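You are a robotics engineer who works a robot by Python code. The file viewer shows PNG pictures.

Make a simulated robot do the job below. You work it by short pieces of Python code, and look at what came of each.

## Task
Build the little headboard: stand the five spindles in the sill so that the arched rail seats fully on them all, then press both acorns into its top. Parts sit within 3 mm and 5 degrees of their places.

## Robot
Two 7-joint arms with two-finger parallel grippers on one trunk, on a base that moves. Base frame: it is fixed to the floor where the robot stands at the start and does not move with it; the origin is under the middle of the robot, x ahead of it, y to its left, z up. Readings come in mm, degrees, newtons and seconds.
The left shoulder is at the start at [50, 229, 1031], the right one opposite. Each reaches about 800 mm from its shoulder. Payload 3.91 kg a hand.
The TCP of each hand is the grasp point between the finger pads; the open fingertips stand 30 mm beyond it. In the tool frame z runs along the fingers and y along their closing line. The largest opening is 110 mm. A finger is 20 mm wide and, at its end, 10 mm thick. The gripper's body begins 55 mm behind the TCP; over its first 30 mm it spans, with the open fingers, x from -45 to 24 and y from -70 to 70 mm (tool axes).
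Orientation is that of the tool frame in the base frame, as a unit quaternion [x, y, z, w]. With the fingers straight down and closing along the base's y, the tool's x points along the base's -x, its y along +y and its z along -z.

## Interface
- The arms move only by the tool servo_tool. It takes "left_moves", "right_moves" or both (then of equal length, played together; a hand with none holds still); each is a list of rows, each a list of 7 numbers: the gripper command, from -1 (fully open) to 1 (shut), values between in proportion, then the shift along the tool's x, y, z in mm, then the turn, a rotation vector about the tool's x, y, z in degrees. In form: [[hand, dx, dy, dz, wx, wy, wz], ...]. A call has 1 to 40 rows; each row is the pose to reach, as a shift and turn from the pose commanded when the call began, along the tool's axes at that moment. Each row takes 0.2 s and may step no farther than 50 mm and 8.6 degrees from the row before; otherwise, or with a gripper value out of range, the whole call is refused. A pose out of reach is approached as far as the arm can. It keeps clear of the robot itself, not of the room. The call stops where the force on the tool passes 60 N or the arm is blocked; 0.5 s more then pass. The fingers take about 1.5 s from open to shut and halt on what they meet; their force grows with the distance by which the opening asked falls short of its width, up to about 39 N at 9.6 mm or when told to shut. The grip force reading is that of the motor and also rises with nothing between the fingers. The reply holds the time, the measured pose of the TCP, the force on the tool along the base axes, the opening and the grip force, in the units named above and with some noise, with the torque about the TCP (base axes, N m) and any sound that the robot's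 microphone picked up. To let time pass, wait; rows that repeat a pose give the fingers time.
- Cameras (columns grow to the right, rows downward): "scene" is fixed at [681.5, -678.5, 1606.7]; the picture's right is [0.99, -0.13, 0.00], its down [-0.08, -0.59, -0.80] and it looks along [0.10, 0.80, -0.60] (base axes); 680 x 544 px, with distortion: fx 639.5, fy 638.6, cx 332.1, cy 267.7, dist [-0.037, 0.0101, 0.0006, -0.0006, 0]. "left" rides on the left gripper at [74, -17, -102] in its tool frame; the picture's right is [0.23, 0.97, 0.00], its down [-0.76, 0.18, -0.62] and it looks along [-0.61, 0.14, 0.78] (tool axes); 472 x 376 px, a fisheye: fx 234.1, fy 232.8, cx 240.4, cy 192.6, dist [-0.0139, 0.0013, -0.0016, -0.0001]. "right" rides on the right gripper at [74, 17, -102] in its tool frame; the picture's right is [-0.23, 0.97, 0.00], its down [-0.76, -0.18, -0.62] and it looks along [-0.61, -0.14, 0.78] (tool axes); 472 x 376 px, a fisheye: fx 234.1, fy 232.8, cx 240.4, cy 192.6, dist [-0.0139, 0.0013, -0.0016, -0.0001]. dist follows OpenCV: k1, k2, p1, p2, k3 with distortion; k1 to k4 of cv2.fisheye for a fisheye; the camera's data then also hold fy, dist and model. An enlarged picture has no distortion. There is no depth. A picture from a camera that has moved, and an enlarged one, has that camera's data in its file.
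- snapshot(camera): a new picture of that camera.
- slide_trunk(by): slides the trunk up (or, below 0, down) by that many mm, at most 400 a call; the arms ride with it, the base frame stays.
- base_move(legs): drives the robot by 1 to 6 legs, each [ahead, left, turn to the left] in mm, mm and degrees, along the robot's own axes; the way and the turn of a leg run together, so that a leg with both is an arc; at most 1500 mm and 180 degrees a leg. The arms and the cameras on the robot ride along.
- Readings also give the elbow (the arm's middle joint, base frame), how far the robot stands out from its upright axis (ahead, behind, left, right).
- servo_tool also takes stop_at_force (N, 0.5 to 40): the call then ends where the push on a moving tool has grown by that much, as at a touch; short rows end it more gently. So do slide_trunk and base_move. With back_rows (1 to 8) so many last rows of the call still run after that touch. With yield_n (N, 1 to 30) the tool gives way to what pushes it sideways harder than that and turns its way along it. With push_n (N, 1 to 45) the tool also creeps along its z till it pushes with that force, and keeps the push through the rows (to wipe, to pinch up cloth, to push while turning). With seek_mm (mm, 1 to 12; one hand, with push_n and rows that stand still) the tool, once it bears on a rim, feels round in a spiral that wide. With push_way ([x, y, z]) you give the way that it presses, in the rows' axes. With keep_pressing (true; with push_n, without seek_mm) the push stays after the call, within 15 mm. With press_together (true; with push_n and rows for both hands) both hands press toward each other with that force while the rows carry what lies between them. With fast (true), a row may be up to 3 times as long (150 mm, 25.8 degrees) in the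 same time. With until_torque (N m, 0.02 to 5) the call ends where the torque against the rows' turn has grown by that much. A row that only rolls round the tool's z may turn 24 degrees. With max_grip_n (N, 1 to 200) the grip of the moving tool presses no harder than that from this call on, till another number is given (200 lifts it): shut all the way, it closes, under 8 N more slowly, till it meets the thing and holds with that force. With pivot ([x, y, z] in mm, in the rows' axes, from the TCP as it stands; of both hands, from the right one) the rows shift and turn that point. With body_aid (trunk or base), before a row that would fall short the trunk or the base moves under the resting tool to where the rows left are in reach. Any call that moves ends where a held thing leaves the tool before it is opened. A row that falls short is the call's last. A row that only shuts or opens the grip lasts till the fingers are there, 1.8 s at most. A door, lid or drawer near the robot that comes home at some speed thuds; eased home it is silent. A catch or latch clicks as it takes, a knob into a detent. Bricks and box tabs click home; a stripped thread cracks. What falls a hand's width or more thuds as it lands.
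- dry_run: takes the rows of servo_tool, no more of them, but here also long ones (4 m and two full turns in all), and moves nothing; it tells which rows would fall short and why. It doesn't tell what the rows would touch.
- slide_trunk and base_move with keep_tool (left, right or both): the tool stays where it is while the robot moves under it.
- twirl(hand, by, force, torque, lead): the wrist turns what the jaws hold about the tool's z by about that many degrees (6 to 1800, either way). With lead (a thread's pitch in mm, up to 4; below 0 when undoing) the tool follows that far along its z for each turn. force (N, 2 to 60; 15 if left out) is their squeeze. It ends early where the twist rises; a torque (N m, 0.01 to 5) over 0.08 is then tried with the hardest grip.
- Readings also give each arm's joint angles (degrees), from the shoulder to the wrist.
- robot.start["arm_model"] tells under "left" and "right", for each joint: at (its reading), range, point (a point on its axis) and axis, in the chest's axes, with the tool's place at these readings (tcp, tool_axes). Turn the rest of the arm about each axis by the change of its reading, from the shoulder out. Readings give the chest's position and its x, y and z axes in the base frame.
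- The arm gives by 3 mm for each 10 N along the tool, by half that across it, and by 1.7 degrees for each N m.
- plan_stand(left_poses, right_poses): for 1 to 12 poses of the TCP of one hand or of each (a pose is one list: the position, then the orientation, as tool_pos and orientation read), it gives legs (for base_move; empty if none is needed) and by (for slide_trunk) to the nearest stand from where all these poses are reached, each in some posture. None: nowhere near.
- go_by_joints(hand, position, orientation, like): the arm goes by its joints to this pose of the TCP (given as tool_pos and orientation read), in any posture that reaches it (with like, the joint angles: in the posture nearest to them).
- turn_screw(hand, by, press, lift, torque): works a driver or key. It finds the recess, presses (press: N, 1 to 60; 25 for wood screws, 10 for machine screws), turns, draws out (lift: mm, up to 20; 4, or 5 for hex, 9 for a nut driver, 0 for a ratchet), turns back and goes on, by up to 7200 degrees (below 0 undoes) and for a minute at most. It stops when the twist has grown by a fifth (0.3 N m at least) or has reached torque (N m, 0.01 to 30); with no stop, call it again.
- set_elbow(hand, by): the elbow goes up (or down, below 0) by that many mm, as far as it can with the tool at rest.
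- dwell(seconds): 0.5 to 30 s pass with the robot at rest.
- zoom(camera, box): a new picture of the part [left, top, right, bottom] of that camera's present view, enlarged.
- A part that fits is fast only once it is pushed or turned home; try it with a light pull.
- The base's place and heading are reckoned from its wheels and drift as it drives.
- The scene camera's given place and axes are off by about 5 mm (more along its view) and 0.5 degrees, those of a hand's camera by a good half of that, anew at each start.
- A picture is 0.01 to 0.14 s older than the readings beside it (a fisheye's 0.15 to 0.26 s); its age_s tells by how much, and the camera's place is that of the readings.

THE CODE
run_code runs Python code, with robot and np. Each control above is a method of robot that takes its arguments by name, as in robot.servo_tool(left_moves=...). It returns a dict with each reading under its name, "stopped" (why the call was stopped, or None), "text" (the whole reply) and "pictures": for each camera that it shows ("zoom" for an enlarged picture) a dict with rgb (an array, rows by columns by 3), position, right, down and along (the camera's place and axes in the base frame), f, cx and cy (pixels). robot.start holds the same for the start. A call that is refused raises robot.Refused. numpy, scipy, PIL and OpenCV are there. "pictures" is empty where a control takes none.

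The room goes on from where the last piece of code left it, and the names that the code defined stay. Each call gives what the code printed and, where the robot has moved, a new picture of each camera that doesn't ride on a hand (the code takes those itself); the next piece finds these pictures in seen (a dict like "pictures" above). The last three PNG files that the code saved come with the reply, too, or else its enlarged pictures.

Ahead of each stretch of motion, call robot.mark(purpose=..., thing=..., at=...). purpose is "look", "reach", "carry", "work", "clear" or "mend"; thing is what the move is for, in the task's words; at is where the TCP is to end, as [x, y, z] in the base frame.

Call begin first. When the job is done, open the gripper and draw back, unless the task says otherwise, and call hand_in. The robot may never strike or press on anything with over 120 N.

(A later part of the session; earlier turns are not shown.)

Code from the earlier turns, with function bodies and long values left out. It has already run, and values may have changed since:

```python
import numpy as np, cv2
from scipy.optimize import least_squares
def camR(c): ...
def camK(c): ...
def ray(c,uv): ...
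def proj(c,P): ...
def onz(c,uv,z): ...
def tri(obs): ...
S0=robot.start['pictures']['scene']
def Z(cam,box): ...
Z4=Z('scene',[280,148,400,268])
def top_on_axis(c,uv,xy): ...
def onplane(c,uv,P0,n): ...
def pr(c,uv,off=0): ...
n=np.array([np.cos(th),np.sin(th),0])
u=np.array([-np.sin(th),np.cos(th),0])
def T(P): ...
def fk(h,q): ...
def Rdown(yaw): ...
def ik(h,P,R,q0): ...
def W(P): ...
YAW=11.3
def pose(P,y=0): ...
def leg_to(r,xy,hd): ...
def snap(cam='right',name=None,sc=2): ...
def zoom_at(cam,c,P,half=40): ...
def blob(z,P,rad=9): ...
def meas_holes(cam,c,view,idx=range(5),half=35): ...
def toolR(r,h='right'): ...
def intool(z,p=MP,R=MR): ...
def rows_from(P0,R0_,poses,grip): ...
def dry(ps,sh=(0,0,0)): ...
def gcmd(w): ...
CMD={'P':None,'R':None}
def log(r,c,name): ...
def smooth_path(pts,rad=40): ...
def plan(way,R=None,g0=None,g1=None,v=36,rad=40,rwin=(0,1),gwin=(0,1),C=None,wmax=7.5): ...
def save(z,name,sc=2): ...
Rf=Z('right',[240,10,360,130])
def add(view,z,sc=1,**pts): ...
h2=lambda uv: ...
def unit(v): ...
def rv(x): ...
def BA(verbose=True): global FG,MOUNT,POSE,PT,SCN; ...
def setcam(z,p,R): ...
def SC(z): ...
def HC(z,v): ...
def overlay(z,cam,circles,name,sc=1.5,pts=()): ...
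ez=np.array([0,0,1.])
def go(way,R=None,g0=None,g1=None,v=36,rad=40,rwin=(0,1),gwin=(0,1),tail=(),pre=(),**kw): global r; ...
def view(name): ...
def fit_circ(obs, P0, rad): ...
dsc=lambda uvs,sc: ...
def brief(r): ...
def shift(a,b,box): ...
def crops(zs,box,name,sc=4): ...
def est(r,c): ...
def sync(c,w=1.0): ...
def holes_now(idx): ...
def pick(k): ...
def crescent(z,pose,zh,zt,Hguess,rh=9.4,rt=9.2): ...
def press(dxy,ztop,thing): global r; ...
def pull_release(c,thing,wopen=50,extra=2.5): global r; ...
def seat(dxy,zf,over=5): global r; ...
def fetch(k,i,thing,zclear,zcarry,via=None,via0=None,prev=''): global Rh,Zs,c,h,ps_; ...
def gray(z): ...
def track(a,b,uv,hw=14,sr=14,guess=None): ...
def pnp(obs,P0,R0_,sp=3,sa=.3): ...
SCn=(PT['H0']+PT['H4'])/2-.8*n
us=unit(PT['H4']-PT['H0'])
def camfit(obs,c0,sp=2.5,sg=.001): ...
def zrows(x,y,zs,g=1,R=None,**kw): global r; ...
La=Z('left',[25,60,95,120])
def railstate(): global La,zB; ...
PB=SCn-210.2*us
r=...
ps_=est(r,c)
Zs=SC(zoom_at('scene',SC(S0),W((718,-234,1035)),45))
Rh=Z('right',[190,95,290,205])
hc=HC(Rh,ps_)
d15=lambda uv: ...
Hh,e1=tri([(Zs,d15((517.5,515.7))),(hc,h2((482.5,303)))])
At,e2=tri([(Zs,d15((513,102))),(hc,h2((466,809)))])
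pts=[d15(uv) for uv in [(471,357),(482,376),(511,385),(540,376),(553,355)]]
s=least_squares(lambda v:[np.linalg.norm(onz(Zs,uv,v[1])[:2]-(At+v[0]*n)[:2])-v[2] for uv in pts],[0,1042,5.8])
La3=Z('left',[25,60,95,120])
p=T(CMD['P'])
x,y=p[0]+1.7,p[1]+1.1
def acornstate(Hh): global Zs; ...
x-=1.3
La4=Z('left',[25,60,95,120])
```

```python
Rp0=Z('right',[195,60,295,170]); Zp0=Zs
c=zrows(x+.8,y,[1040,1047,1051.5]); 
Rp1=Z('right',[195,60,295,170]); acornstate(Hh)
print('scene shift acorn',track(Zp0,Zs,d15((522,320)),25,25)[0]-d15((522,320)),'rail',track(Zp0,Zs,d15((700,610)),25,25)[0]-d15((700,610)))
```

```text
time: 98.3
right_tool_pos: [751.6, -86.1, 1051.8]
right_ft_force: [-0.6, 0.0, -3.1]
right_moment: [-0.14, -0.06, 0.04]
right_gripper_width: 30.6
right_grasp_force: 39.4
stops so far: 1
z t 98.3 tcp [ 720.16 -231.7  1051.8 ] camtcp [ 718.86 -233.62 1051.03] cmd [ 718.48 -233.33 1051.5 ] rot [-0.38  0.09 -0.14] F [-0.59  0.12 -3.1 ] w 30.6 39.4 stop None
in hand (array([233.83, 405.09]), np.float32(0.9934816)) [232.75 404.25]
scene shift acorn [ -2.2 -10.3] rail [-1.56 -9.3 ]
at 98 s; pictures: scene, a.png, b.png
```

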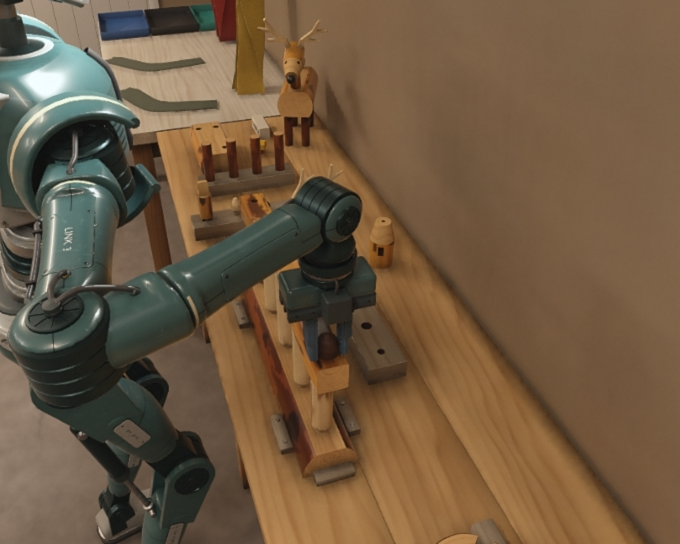

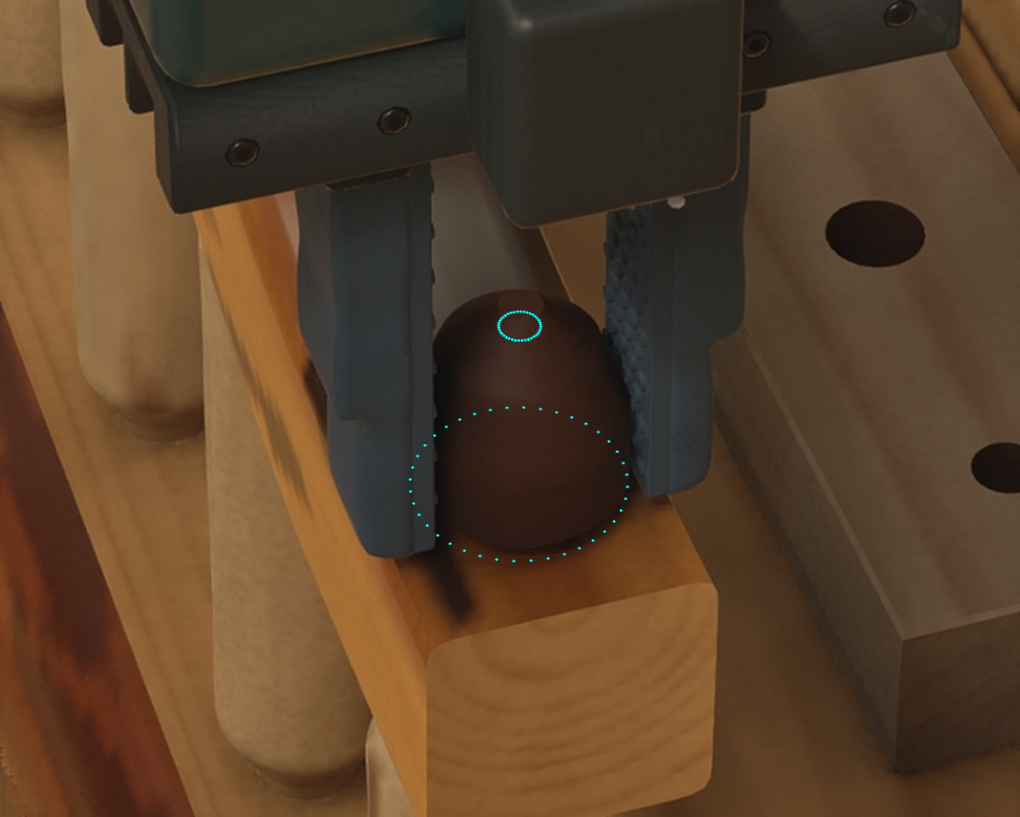

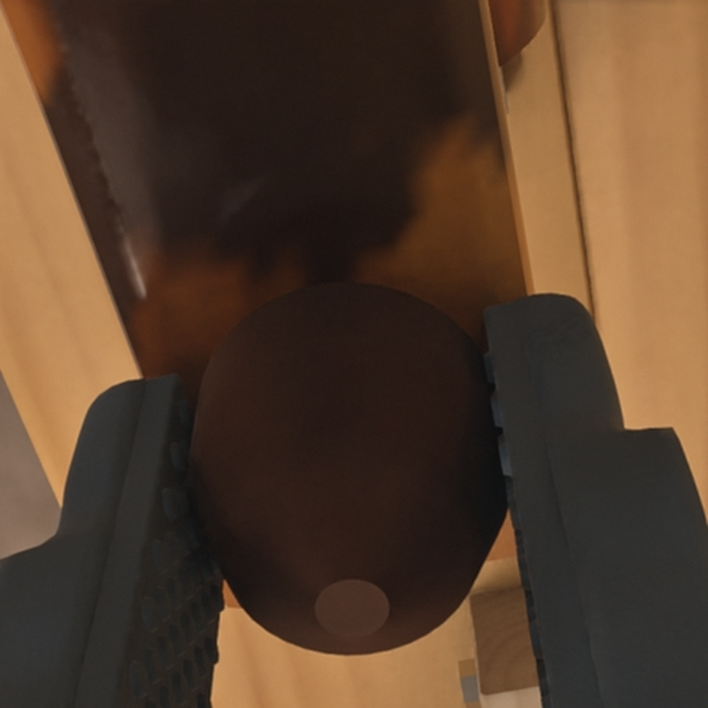

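```python
for uv in [(171,95),(299,76),(350,103),(336,174),(121,222)]: print(T(onplane(SC(Z4),uv,W((850,441,0)),u)))
print(T(tri([(SC(Z4),(171,95)),(HC(Rf,'R4'),h2((815,675)))])[0]),T(tri([(SC(Z4),(121,222)),(HC(Rf,'R4'),h2((678,498)))])[0]))
a=T(PT['a1'])
way=[(x,y,1112),(835,-60,1125),(a[0]-.5,a[1],1085),(a[0]-.5,a[1],925)]
RA_=Rdown(YAW-15)
rows,_=plan(way,R=RA_,g0=gcmd(52),v=45,rad=[22,120,90],rwin=(.1,.85)); t=robot.dry_run(right_moves=rows)['text']; print(len(rows),t)
print(np.array([T(CMD['P']+CMD['R']@np.array(w_[1:4])) for w_ in rows]))
rows,_=plan(way[:-1]+[(a[0]-.5,a[1],870)],R=RA_,g0=gcmd(52),v=45,rad=[22,120,90],rwin=(.1,.8)); print(robot.dry_run(right_moves=rows)['text'])
```

```text
[876.21 441.   924.77]
[943.64 441.   924.99]
[971.33 441.   905.28]
[964.4  441.   864.87]
[848.22 441.   856.24]
[876.24 441.86 924.26] [846.35 436.91 858.76]
20 every row is in reach
[[ 718.33 -233.33 1062.46]
 [ 718.13 -232.99 1095.34]
 [ 737.27 -204.38 1114.17]
 [ 761.81 -168.13 1116.89]
 [ 785.96 -131.61 1119.47]
 [ 806.37  -92.84 1120.7 ]
 [ 822.16  -51.96 1120.36]
 [ 833.45   -9.64 1118.56]
 [ 840.51   33.52 1115.45]
 [ 844.11   77.03 1111.3 ]
 [ 847.    120.58 1106.95]
 [ 849.89  164.13 1102.59]
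 [ 852.79  207.68 1098.24]
 [ 855.68  251.23 1093.86]
 [ 858.48  293.35 1082.75]
 [ 860.62  325.56 1053.98]
 [ 861.52  339.07 1012.68]
 [ 861.59  340.11  968.86]
 [ 861.59  340.11  935.97]
 [ 861.59  340.11  925.  ]]
every row is in reach
at 98 s; pictures: scene
```

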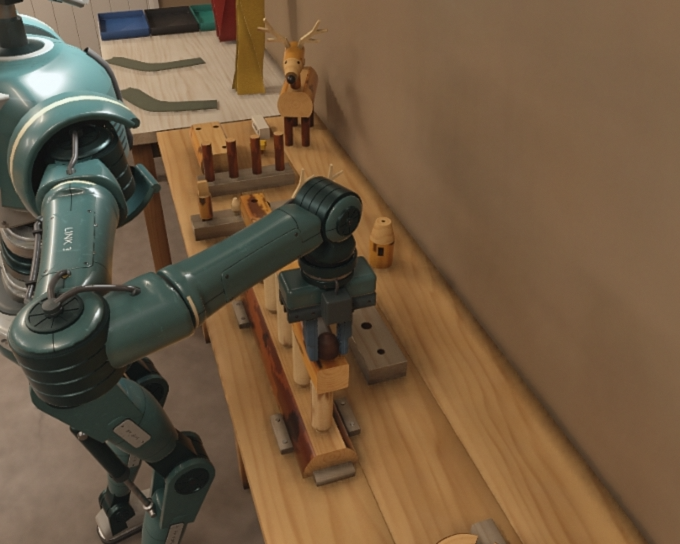

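```python
x+=.8
g=gcmd(54)
c=zrows(x,y-.8,[1047,1044.5])
robot.mark(purpose='clear',thing='acorn',at=list(W((x,y,1112))))
c=zrows(x,y-.8,[1047,1049],g=g)
robot.mark(purpose='reach',thing='acorn',at=list(W((a[0],a[1],871))))
RA_=Rdown(YAW-45)
way=[(x,y-.8,1116),(835,-60,1125),(a[0]-.5,a[1]-1,1075),(a[0]-.5,a[1]-1,871)]
rows,_=plan(way,R=RA_,g0=g,v=44,rad=[22,120,90],rwin=(.1,.75)); t=robot.dry_run(right_moves=rows)['text']; print(t)
if t.startswith('every') and r['right_gripper_width']>45:
    go(way,R=RA_,g0=g,v=44,rad=[22,120,90],rwin=(.1,.75),tail=[g])
    c=view('a1'); sync(c,.3); print(T(r['right_elbow']),r['right_joint angles'])
Rh=Z('right',[180,90,300,215]); ct=setcam(Rh,*MOUNT); overlay(Rh,ct,[(np.array([0,0,-3.]),3),(np.array([0,0,28.]),15.8)],'b',2)
Zs=zoom_at('scene',SC(S0),Hh+20*ez,45); save(Zs,'a',1.5)
```

```text
time: 99.0
right_tool_pos: [752.0, -86.9, 1049.6]
right_ft_force: [0.7, -0.3, 6.7]
right_moment: [0.03, 0.01, -0.02]
right_gripper_width: 30.6
right_grasp_force: 39.6
stops so far: 1
z t 99.0 tcp [ 720.39 -232.57 1049.6 ] camtcp [ 716.69 -233.7  1046.63] cmd [ 718.48 -234.13 1044.5 ] rot [ 0.05 -0.05  0.  ] F [ 0.63 -0.43  6.7 ] w 30.6 39.6 stop None
time: 99.7
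right_tool_pos: [750.7, -88.1, 1049.2]
right_ft_force: [0.4, -0.1, -0.1]
right_moment: [-0.01, -0.01, -0.01]
right_gripper_width: 53.9
right_grasp_force: 0.1
stops so far: 1
z t 99.7 tcp [ 718.88 -233.49 1049.2 ] camtcp [ 717.69 -234.14 1047.6 ] cmd [ 718.48 -234.13 1049.  ] rot [ 0.07 -0.09 -0.06] F [ 0.37 -0.18 -0.1 ] w 53.9 0.1 stop None
every row is in reach
a1 t 104.5 tcp [861.68 339.74 870.8 ] camtcp [859.65 338.96 869.34] cmd [861.59 339.11 871.  ] rot [ 0.28  0.22 -0.18] F [ 0.24  0.67 -0.2 ] w 53.9 0.0 stop None
est [860.74 339.35 870.1 ] tilt [  0.16   0.27 -45.1 ]
[ 748.05   74.77 1142.7 ] [74.2, -2.2, -97.9, 51.3, -97.9, 74.4, -64.3]
at 105 s; pictures: scene, b.png, a.png
```

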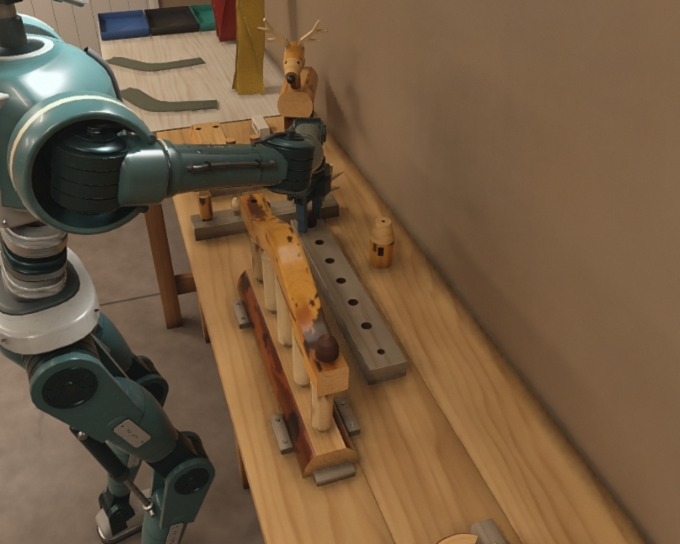

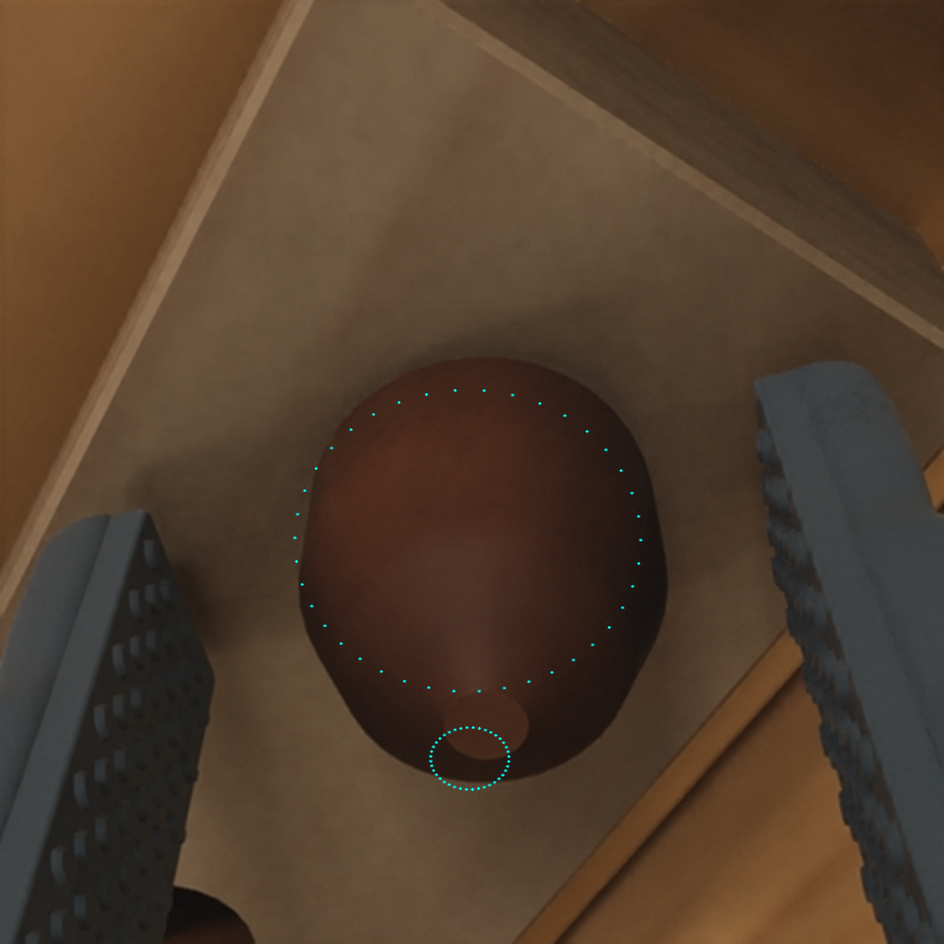

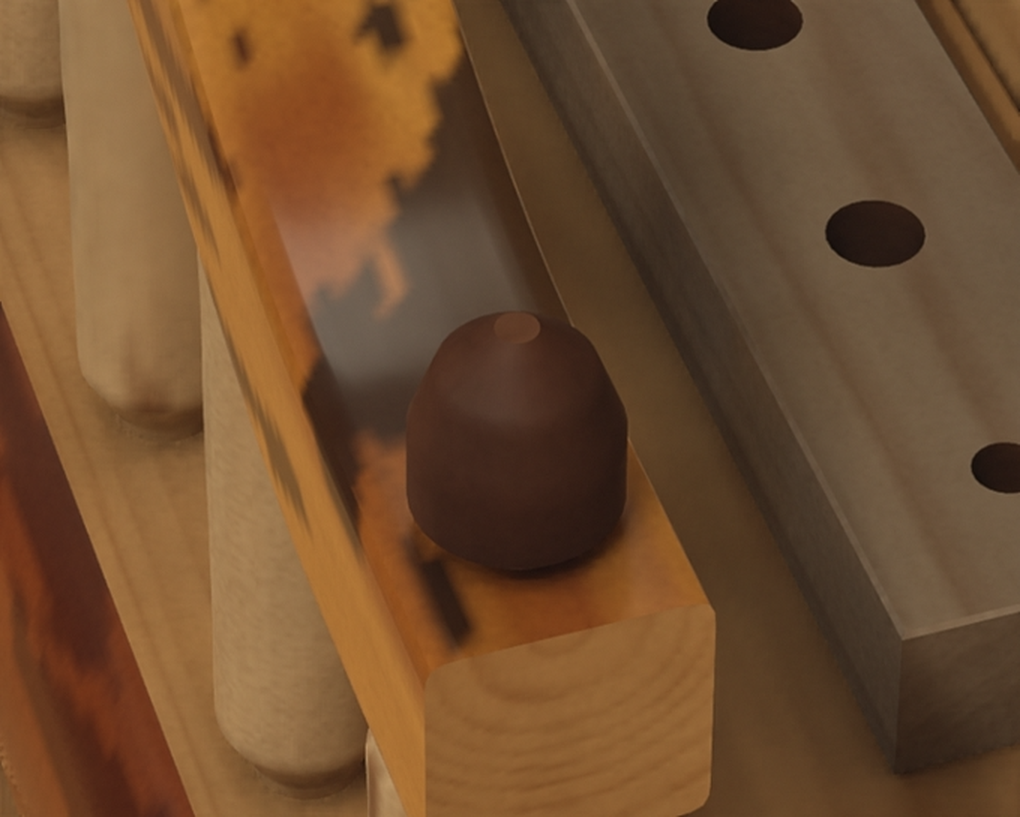

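```python
o=onz(ct,h2((486,724)),-3.8); print(o)
zA=SC(zoom_at('scene',SC(S0),W((714,187,1014)),40)); save(zA,'c',1.5)
dx,dy=float(o[0]*.75),float(o[1]*.7)
r=robot.servo_tool(right_moves=[[gcmd(46),dx,dy,0,0,0,0],[1,dx,dy,0,0,0,0]]); CMD['P']=CMD['P']+CMD['R']@[dx,dy,0]
c=view('ga1'); sync(c,.3); pa1=est(r,c)
if 28<r['right_gripper_width']<33 and np.linalg.norm(r['right_ft_force'])<8:
    p=T(CMD['P'])
    robot.mark(purpose='carry',thing='acorn',at=list(W((714.5,186.5,1048))))
    go([(p[0],p[1],1035),(762,236,1100),(714.5,186.5,1098),(714.5,186.5,1085)],R=RA_,g0=1,v=40,rad=[70,35,12],tail=[1,1])
    c=view('hovA1'); sync(c,.3); ps_=est(r,c)
    Zs=SC(zoom_at('scene',SC(S0),W((714,187,1035)),40)); save(Zs,'a',1.5)
    Rh=Z('right',[190,95,290,205]); save(Rh,'b')
```

```text
[ 3.5   2.08 -3.8 ]
ga1 t 105.2 tcp [861.24 342.18 871.1 ] camtcp [859.12 340.69 869.01] cmd [860.51 342.07 870.73] rot [ 0.18 -0.04 -0.08] F [-0.1  -0.49  0.  ] w 30.6 39.0 stop None
est [860.15 341.43 870.04] tilt [  0.19   0.17 -45.07]
hovA1 t 108.1 tcp [ 714.6   187.51 1086.6 ] camtcp [ 712.99  185.75 1085.17] cmd [ 714.5  186.5 1085. ] rot [-0.21  0.09 -0.17] F [ 0.76  0.26 -0.3 ] w 30.6 39.1 stop None
est [ 713.89  186.7  1085.88] tilt [ -0.12  -0.05 -45.15]
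at 108 s; pictures: scene, c.png, a.png, b.png
```

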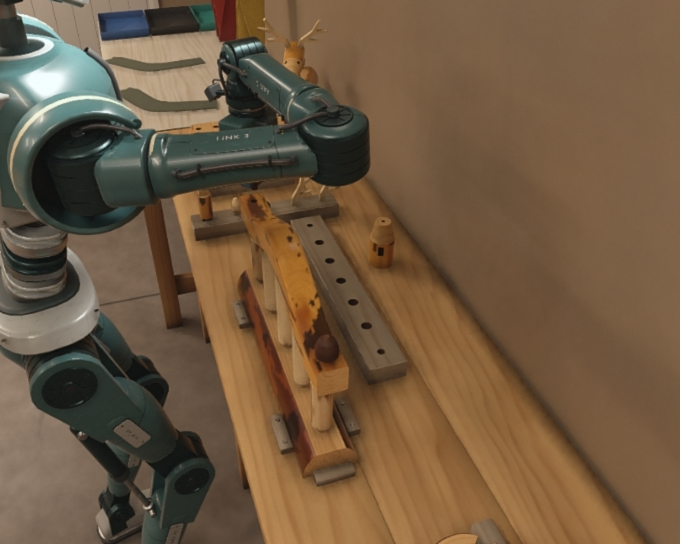

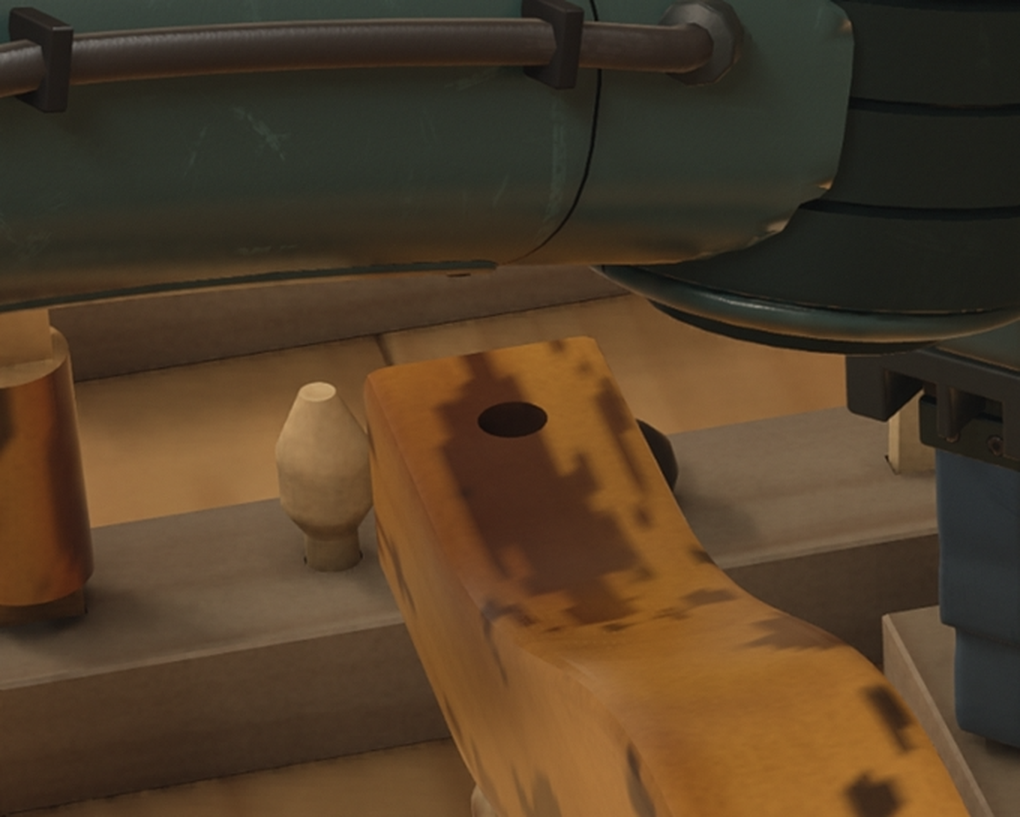

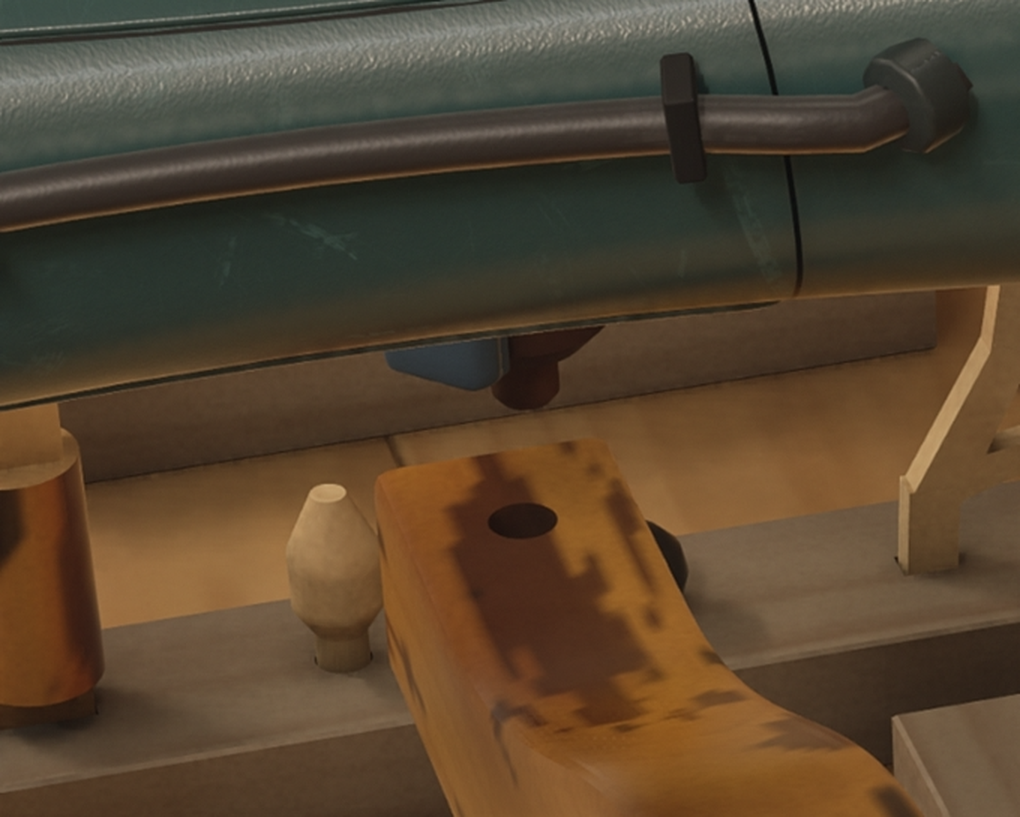

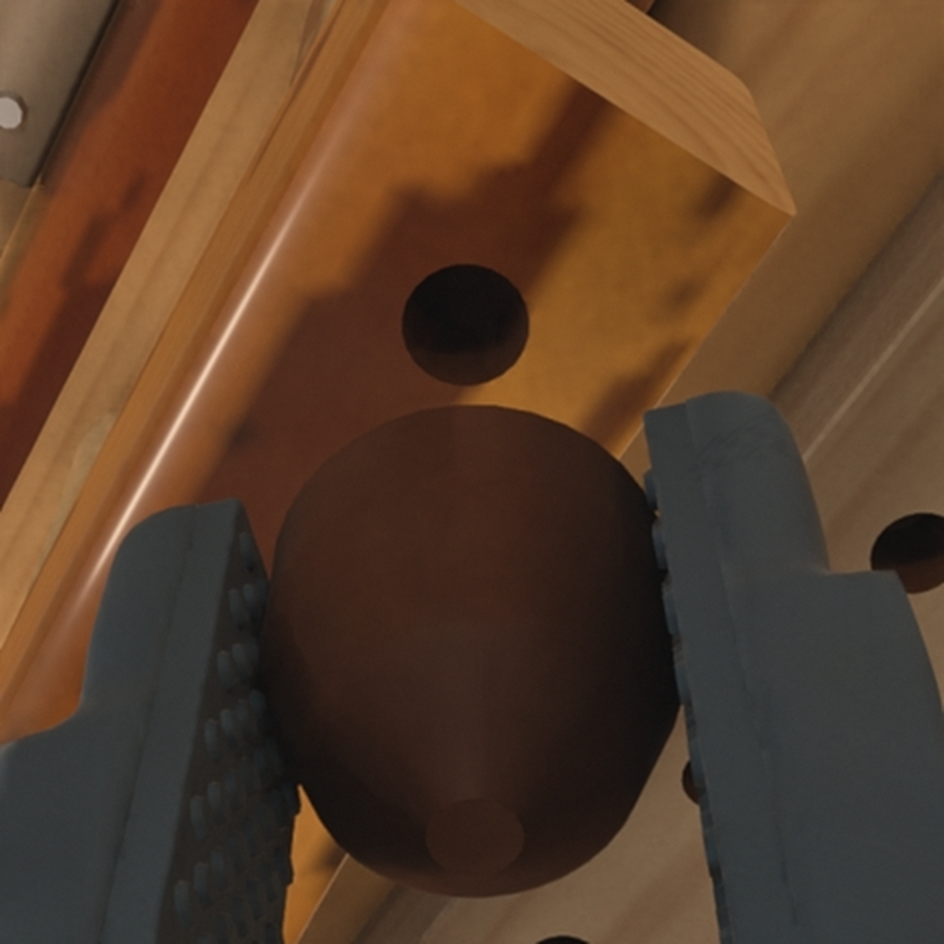

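```python
hc=HC(Rh,ps_)
HA,e1=tri([(Zs,d15((522.7,520.5))),(hc,h2((465.5,325)))])
dz=874.3-pa1[0][2]; At=onz(hc,h2((475,836)),ps_[0][2]+dz)
print(T(HA),e1,T(At),dz,'peg scene',T(onz(Zs,d15((526,390)),At[2]-47.7)))
d=T(HA-At)[:2]; print(d)
if np.linalg.norm(d)<3.5:
    p=T(CMD['P']); x,y=p[:2]+.75*d
    zf=HA[2]+37.7-dz
    c=zrows(x,y,[1081,1073,1065,1059,1055,zf+4.5])
    if r['stopped'] is None and r['right_ft_force'][2]<5:
        robot.mark(purpose='work',thing='acorn',at=list(W((x,y,zf))))
        c=zrows(x-.5,y,list(zf+np.array([1.7,-2.3,-6.3,-10.3,-13.3])))
    Zs=SC(zoom_at('scene',SC(S0),HA+20*ez,40)); overlay(Zs,Zs,[(HA+37.7*ez,3),(HA+6.7*ez,15.8)],'a')
    z=Z('right',[190,95,290,205]); print('in hand',track(Rh,z,h2((475,836)),32,20),h2((475,836))); save(z,'b',1.5)
```

```text
[ 713.38  188.06 1013.31] [0.4, 0.4] [ 714.71  186.16 1090.13] 4.258743239124101 peg scene [ 715.18  183.3  1042.43]
[-1.33  1.9 ]
time: 109.7
right_tool_pos: [663.1, 325.7, 1052.0]
right_ft_force: [0.5, -0.6, -0.4]
right_moment: [0.02, 0.01, 0.01]
right_gripper_width: 30.6
right_grasp_force: 39.1
stops so far: 1
z t 109.7 tcp [ 714.07  189.45 1052.  ] camtcp [ 712.9   186.37 1051.75] cmd [ 713.32  187.99 1051.25] rot [-0.11  0.02  0.05] F [ 0.37 -0.69 -0.4 ] w 30.6 39.1 stop None
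time: 111.2
right_tool_pos: [661.9, 325.2, 1047.2]
right_ft_force: [0.2, -0.6, 28.3]
right_moment: [-0.09, 0.01, -0.04]
right_gripper_width: 30.6
right_grasp_force: 38.7
heard: snap
stops so far: 1
z t 111.2 tcp [ 712.79  189.2  1047.2 ] camtcp [ 711.74  190.28 1044.48] cmd [ 712.82  187.99 1033.45] rot [ 0.26 -0.46 -0.16] F [ 0.08 -0.63 28.3 ] w 30.6 38.7 stop None
in hand (array([240.82, 420.57]), np.float32(0.8653107)) [237.25 417.75]
at 111 s; pictures: scene, a.png, b.png
```

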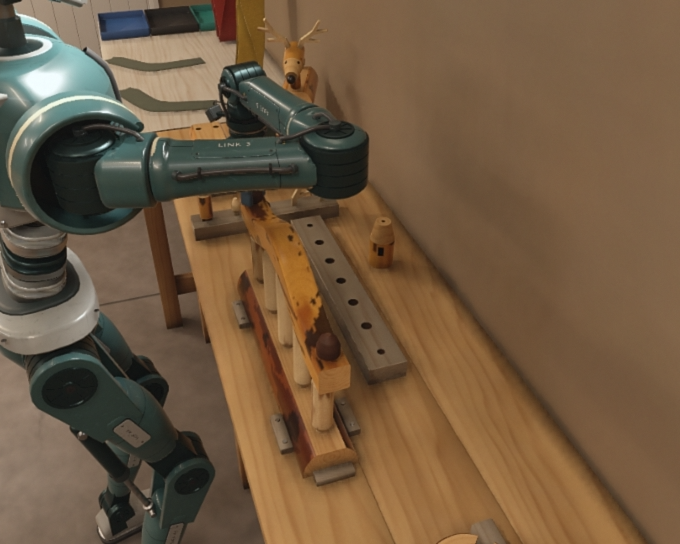

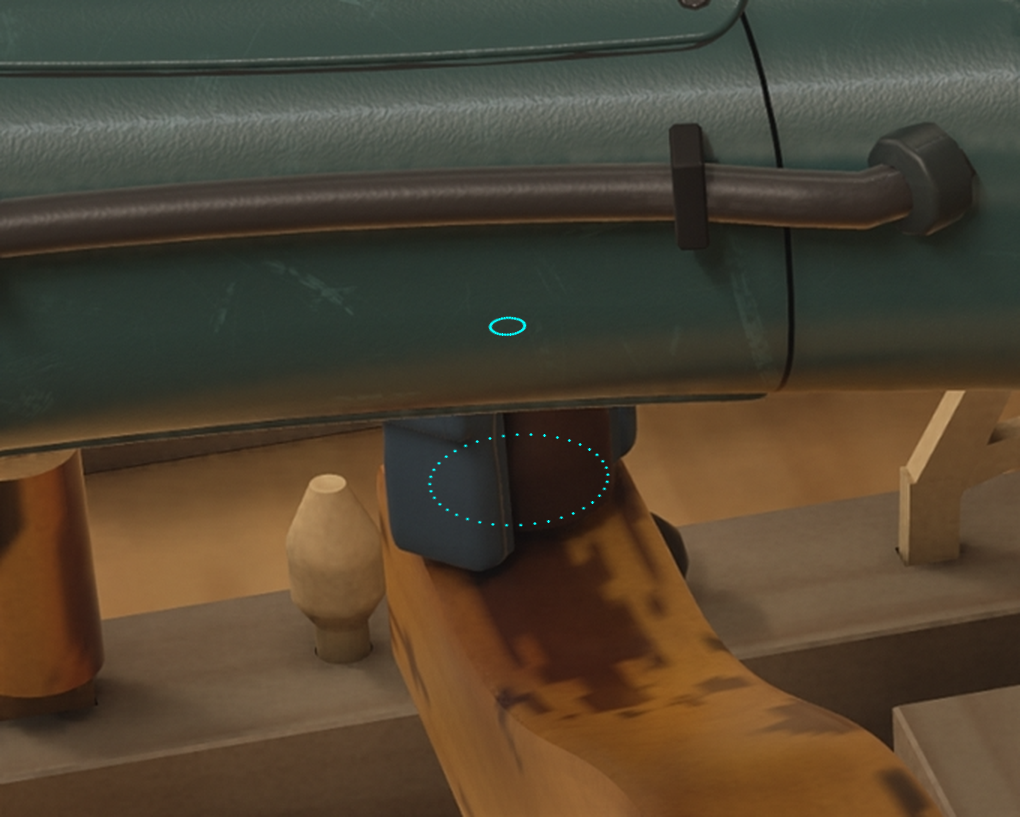

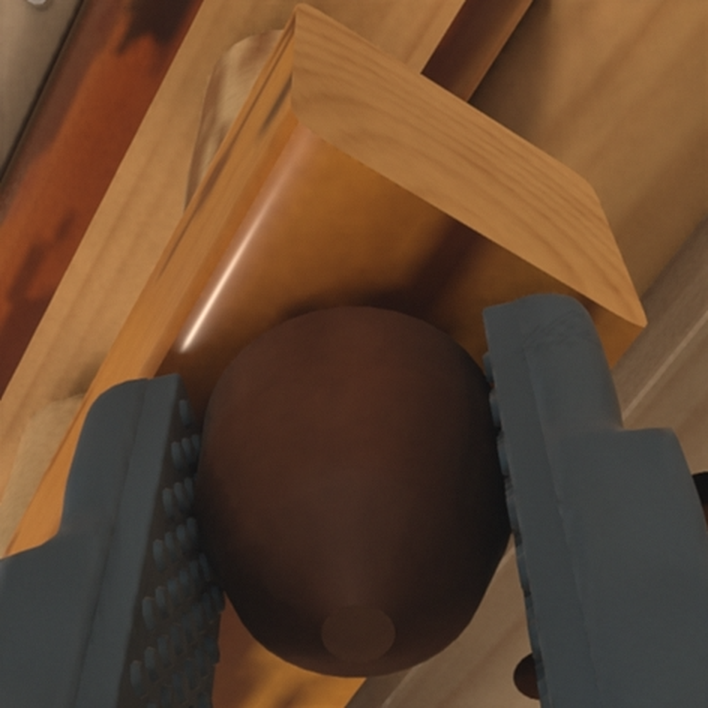

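```python
Zp0=Zs; Rp0=z
c=zrows(x,y-.5,[1038.5,1045.5,1049.5])
Zs=SC(zoom_at('scene',SC(S0),HA+20*ez,40)); z=Z('right',[190,95,290,205])
print('finger',track(Zp0,Zs,d15((480,550)),20,20)[0]-d15((480,550)),'rail',track(Zp0,Zs,d15((620,640)),25,25)[0]-d15((620,640)))
print('rail in hand view',track(Rp0,z,d15((620,315)),20,20)[0]-d15((620,315)))
save(Zs,'a',1.2);save(z,'b',1.5)
```

```text
time: 112.3
right_tool_pos: [663.4, 324.4, 1049.1]
right_ft_force: [0.5, 0.0, -1.9]
right_moment: [0.19, 0.04, -0.04]
right_gripper_width: 30.5
right_grasp_force: 39.3
stops so far: 1
z t 112.3 tcp [ 714.1   188.12 1049.1 ] camtcp [ 712.99  187.01 1048.13] cmd [ 713.32  187.49 1049.5 ] rot [ 0.38  0.13 -0.13] F [ 0.49 -0.1  -1.9 ] w 30.5 39.3 stop None
finger [ 2.14 -7.06] rail [ 2.38 -5.12]
rail in hand view [0.83 1.26]
at 112 s; pictures: scene, a.png, b.png
```

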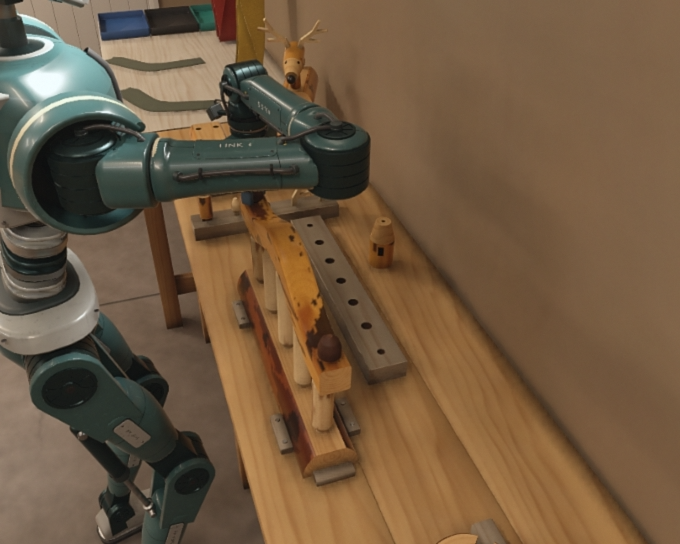

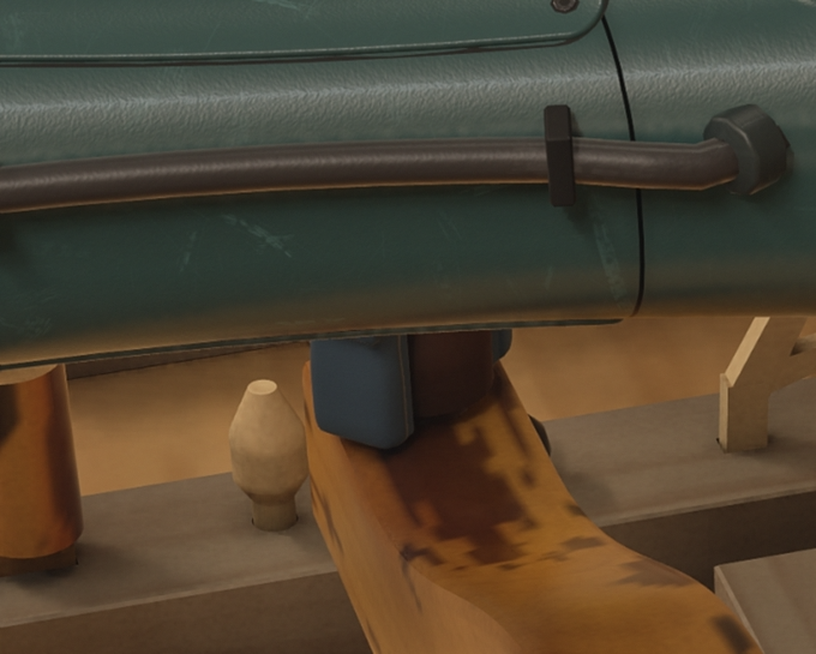

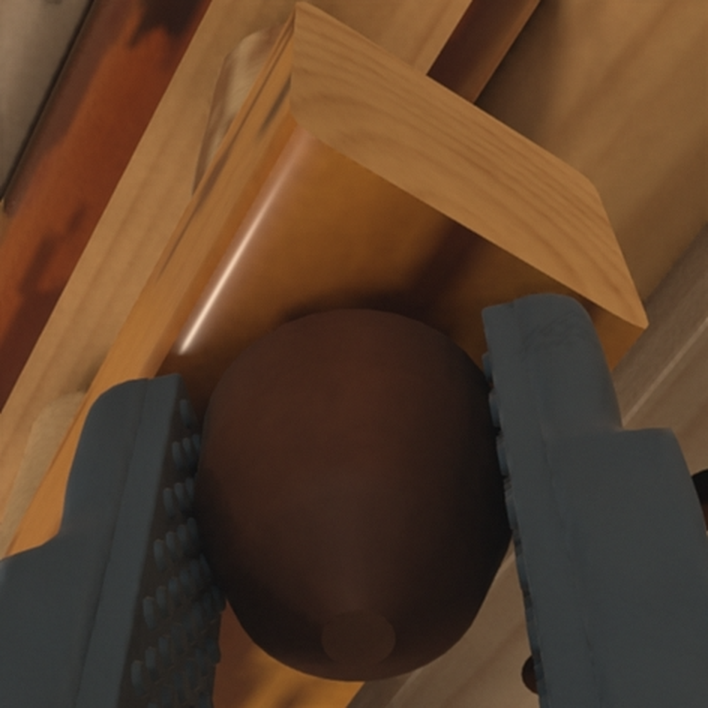

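```python
def rightend(name='a'):
    z=SC(zoom_at('scene',SC(S0),Hh+20*ez,45)); PBn=np.r_[PB[:2],1013.8]
    corners=[np.r_[(SCn-235*us+s_*22*np.array([us[1],-us[0],0]))[:2],zz] for s_ in(-1,1) for zz in (1013.8,969.8)]
    overlay(z,z,[(PBn+37.7*ez,3),(PBn+6.7*ez,15.8)],name,pts=corners); return z
zE=rightend()
zS=SC(Z('scene',[270,380,380,490])); overlay(zS,zS,[(PT['H0']-.8*n,9.4),(PT['H0']-.8*n+14*ez,15.8),(PT['H1']-.8*n,9.4)],'b')
```

```text
at 112 s; pictures: a.png, b.png
```

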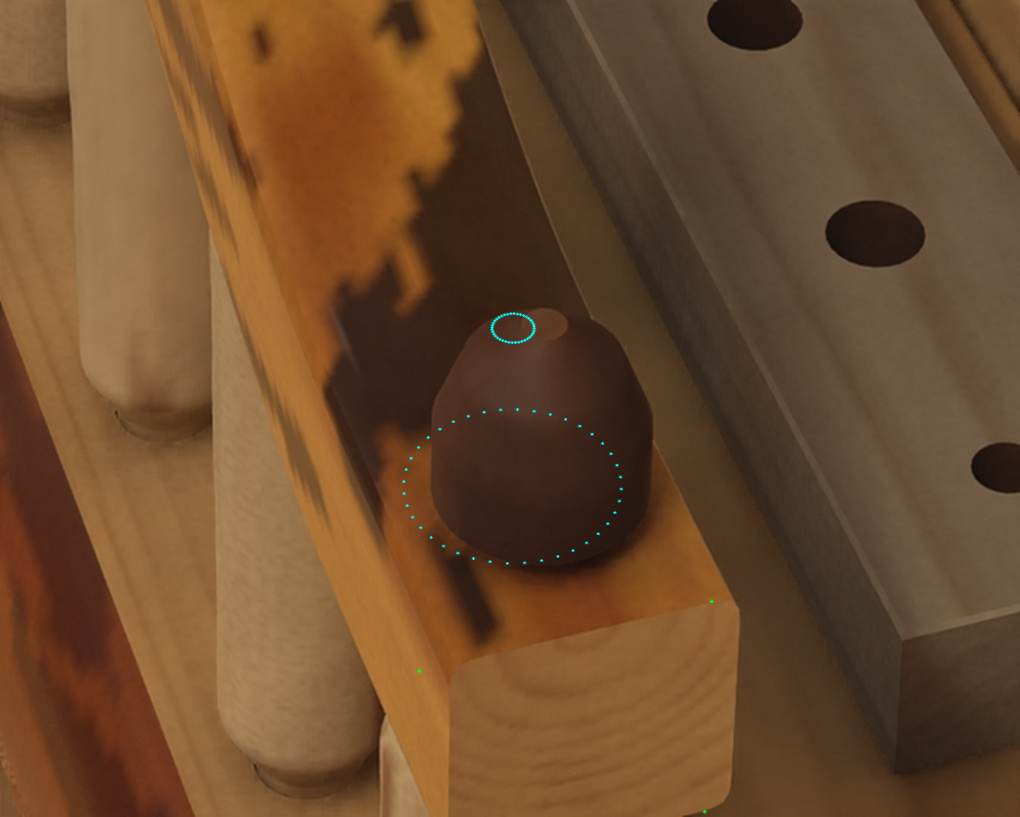

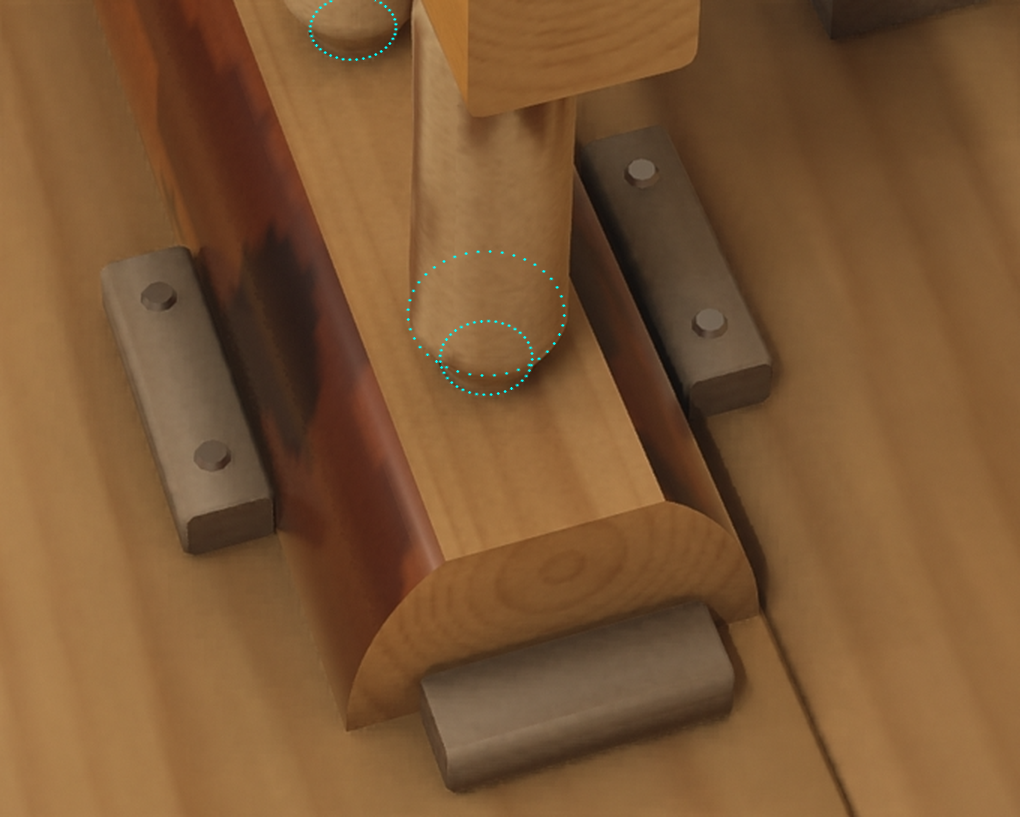

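```python
Rn=rv([0,0,-.45])@CMD['R']
c=zrows(x,y-1,[1045.5,1043.5],R=Rn)
zE1=rightend('b')
robot.mark(purpose='clear',thing='acorn',at=list(W((x,y,1130))))
c=zrows(x,y-1,[1046,1048],g=gcmd(60))
zE2=rightend('a')
for z_ in (zE1,zE2):
    q,_=track(zE,z_,d15((545,324)),25,30); print(T(top_on_axis(z_,q,PB[:2])),T(PB))
```

```text
time: 113.0
right_tool_pos: [662.5, 324.3, 1046.5]
right_ft_force: [0.3, 0.2, 6.1]
right_moment: [0.01, 0.01, -0.02]
right_gripper_width: 30.5
right_grasp_force: 38.8
stops so far: 1
z t 113.0 tcp [ 713.2  188.2 1046.5] camtcp [ 712.75  186.15 1047.8 ] cmd [ 713.32  186.99 1043.5 ] rot [ 0.07 -0.07  0.3 ] F [0.33 0.14 6.1 ] w 30.5 38.8 stop None
time: 113.7
right_tool_pos: [663.3, 324.8, 1047.7]
right_ft_force: [0.1, 0.2, -0.3]
right_moment: [0.06, 0.01, 0.0]
right_gripper_width: 60.3
right_grasp_force: 0.0
stops so far: 1
z t 113.7 tcp [ 714.09  188.53 1047.7 ] camtcp [ 711.76  186.67 1047.14] cmd [ 713.32  186.99 1048.  ] rot [-0.06 -0.16  0.32] F [ 0.14  0.18 -0.3 ] w 60.3 0.0 stop None
[ 720.48 -234.61 1051.52] [ 717.48 -233.63  845.08]
[ 718.84 -234.07 1051.56] [ 717.48 -233.63  845.08]
at 114 s; pictures: scene, b.png, a.png
```

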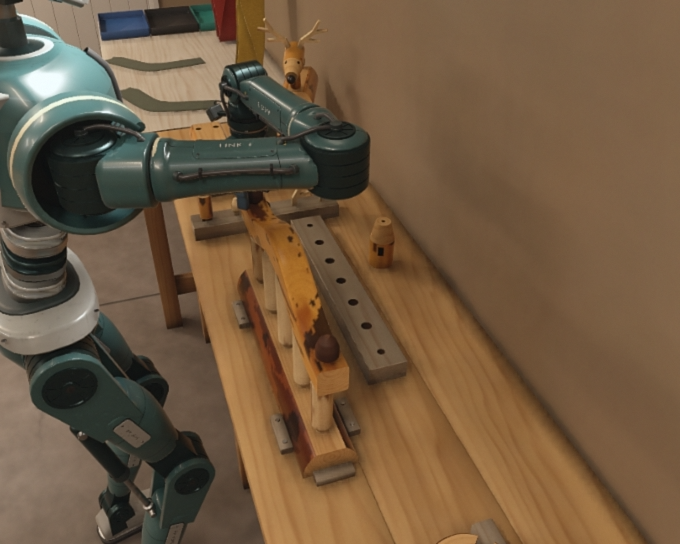

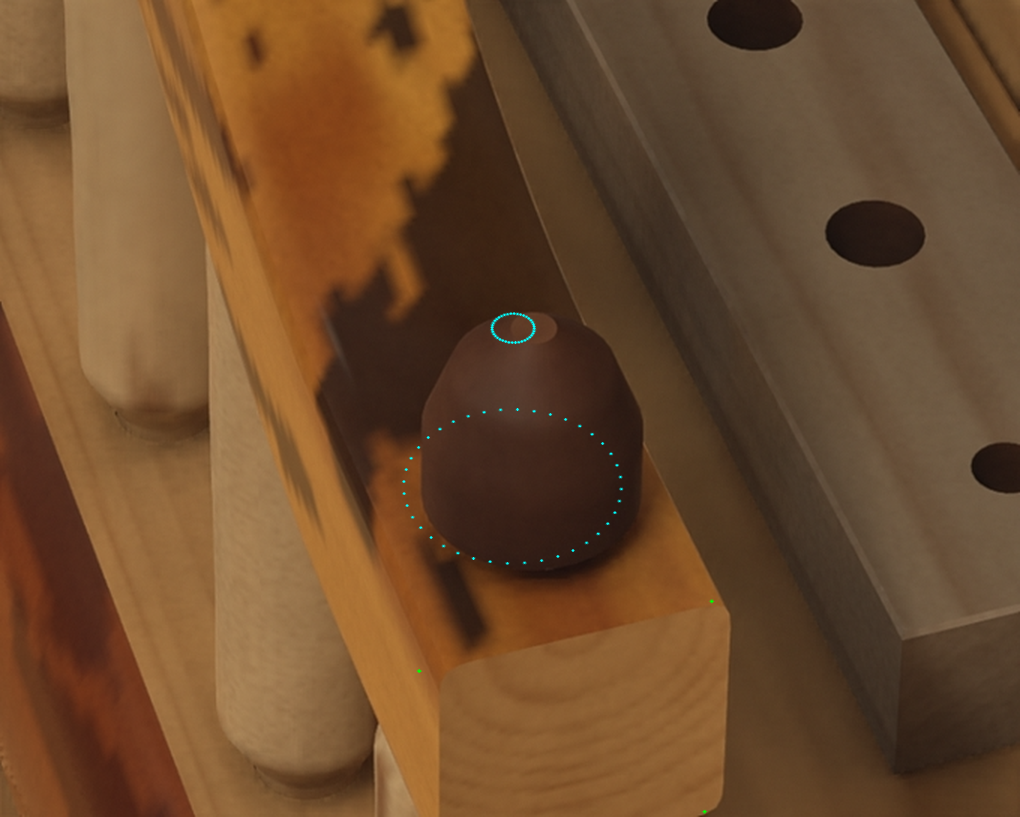

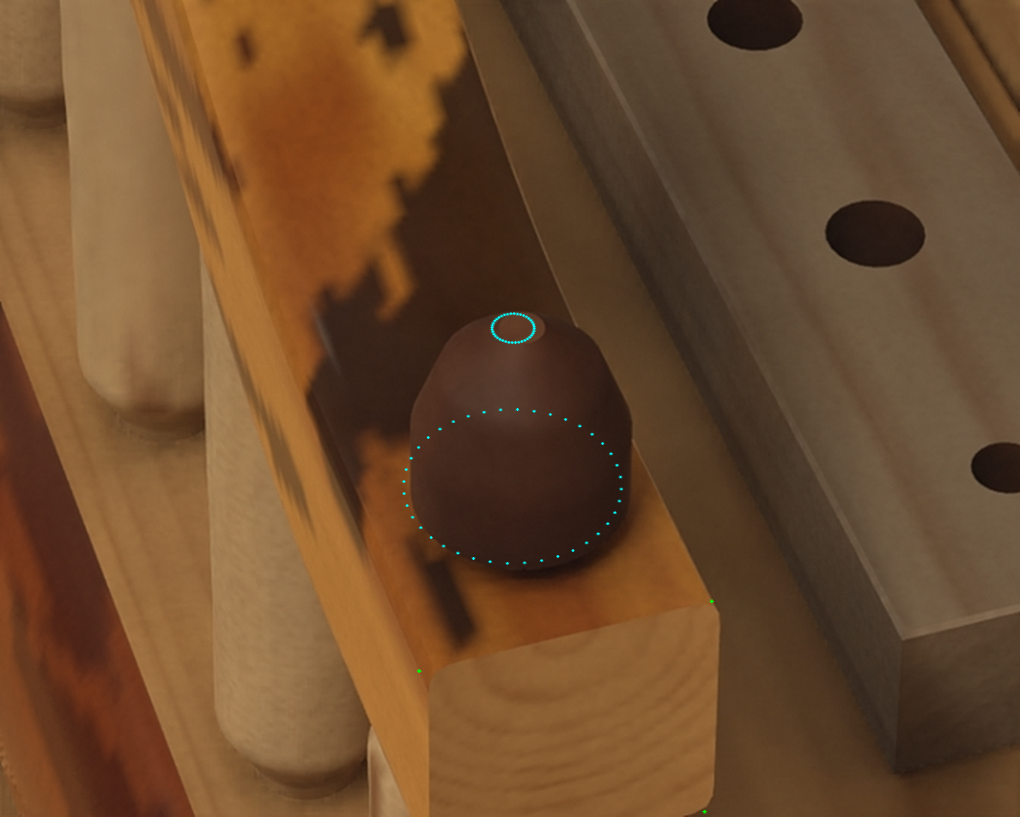

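```python
robot.mark(purpose='clear',thing='headboard',at=list(W((695,190,1210))))
way=[(x,y-1,1125),(695,190,1210)]
rows,_=plan(way,g0=gcmd(60),g1=-1,v=38); t=robot.dry_run(right_moves=rows)['text']; print(t)
if t.startswith('every'):
    go(way,g0=gcmd(60),g1=-1,v=38,tail=[-1])
c=view('end'); pe=est(r,c)
zE3=SC(zoom_at('scene',SC(S0),Hh+20*ez,45)); q,_=track(zE,zE3,d15((545,324)),25,30); print('right acorn',T(top_on_axis(zE3,q,PB[:2])),T(PB))
PA=SCn+210.2*us; PAn=np.r_[PA[:2],1013.8]
zL=SC(zoom_at('scene',SC(S0),HA+20*ez,40)); overlay(zL,zL,[(PAn+37.7*ez,3),(PAn+6.7*ez,15.8)],'a')
Zf=Z('scene',[190,150,450,500]); save(Zf,'b',1.6)
Rf_=Z('right',[110,70,310,250]); save(Rf_,'c',2)
```

```text
every row is in reach
end t 115.5 tcp [ 695.85  192.18 1210.4 ] camtcp [ 694.72  190.27 1209.18] cmd [ 695.  190. 1210.] rot [-0.02 -0.15  0.45] F [ 0.14 -0.33  0.1 ] w 110.0 0.0 stop None
right acorn [ 715.55 -233.02 1044.34] [ 717.48 -233.63  845.08]
at 116 s; pictures: scene, a.png, b.png, c.png
```

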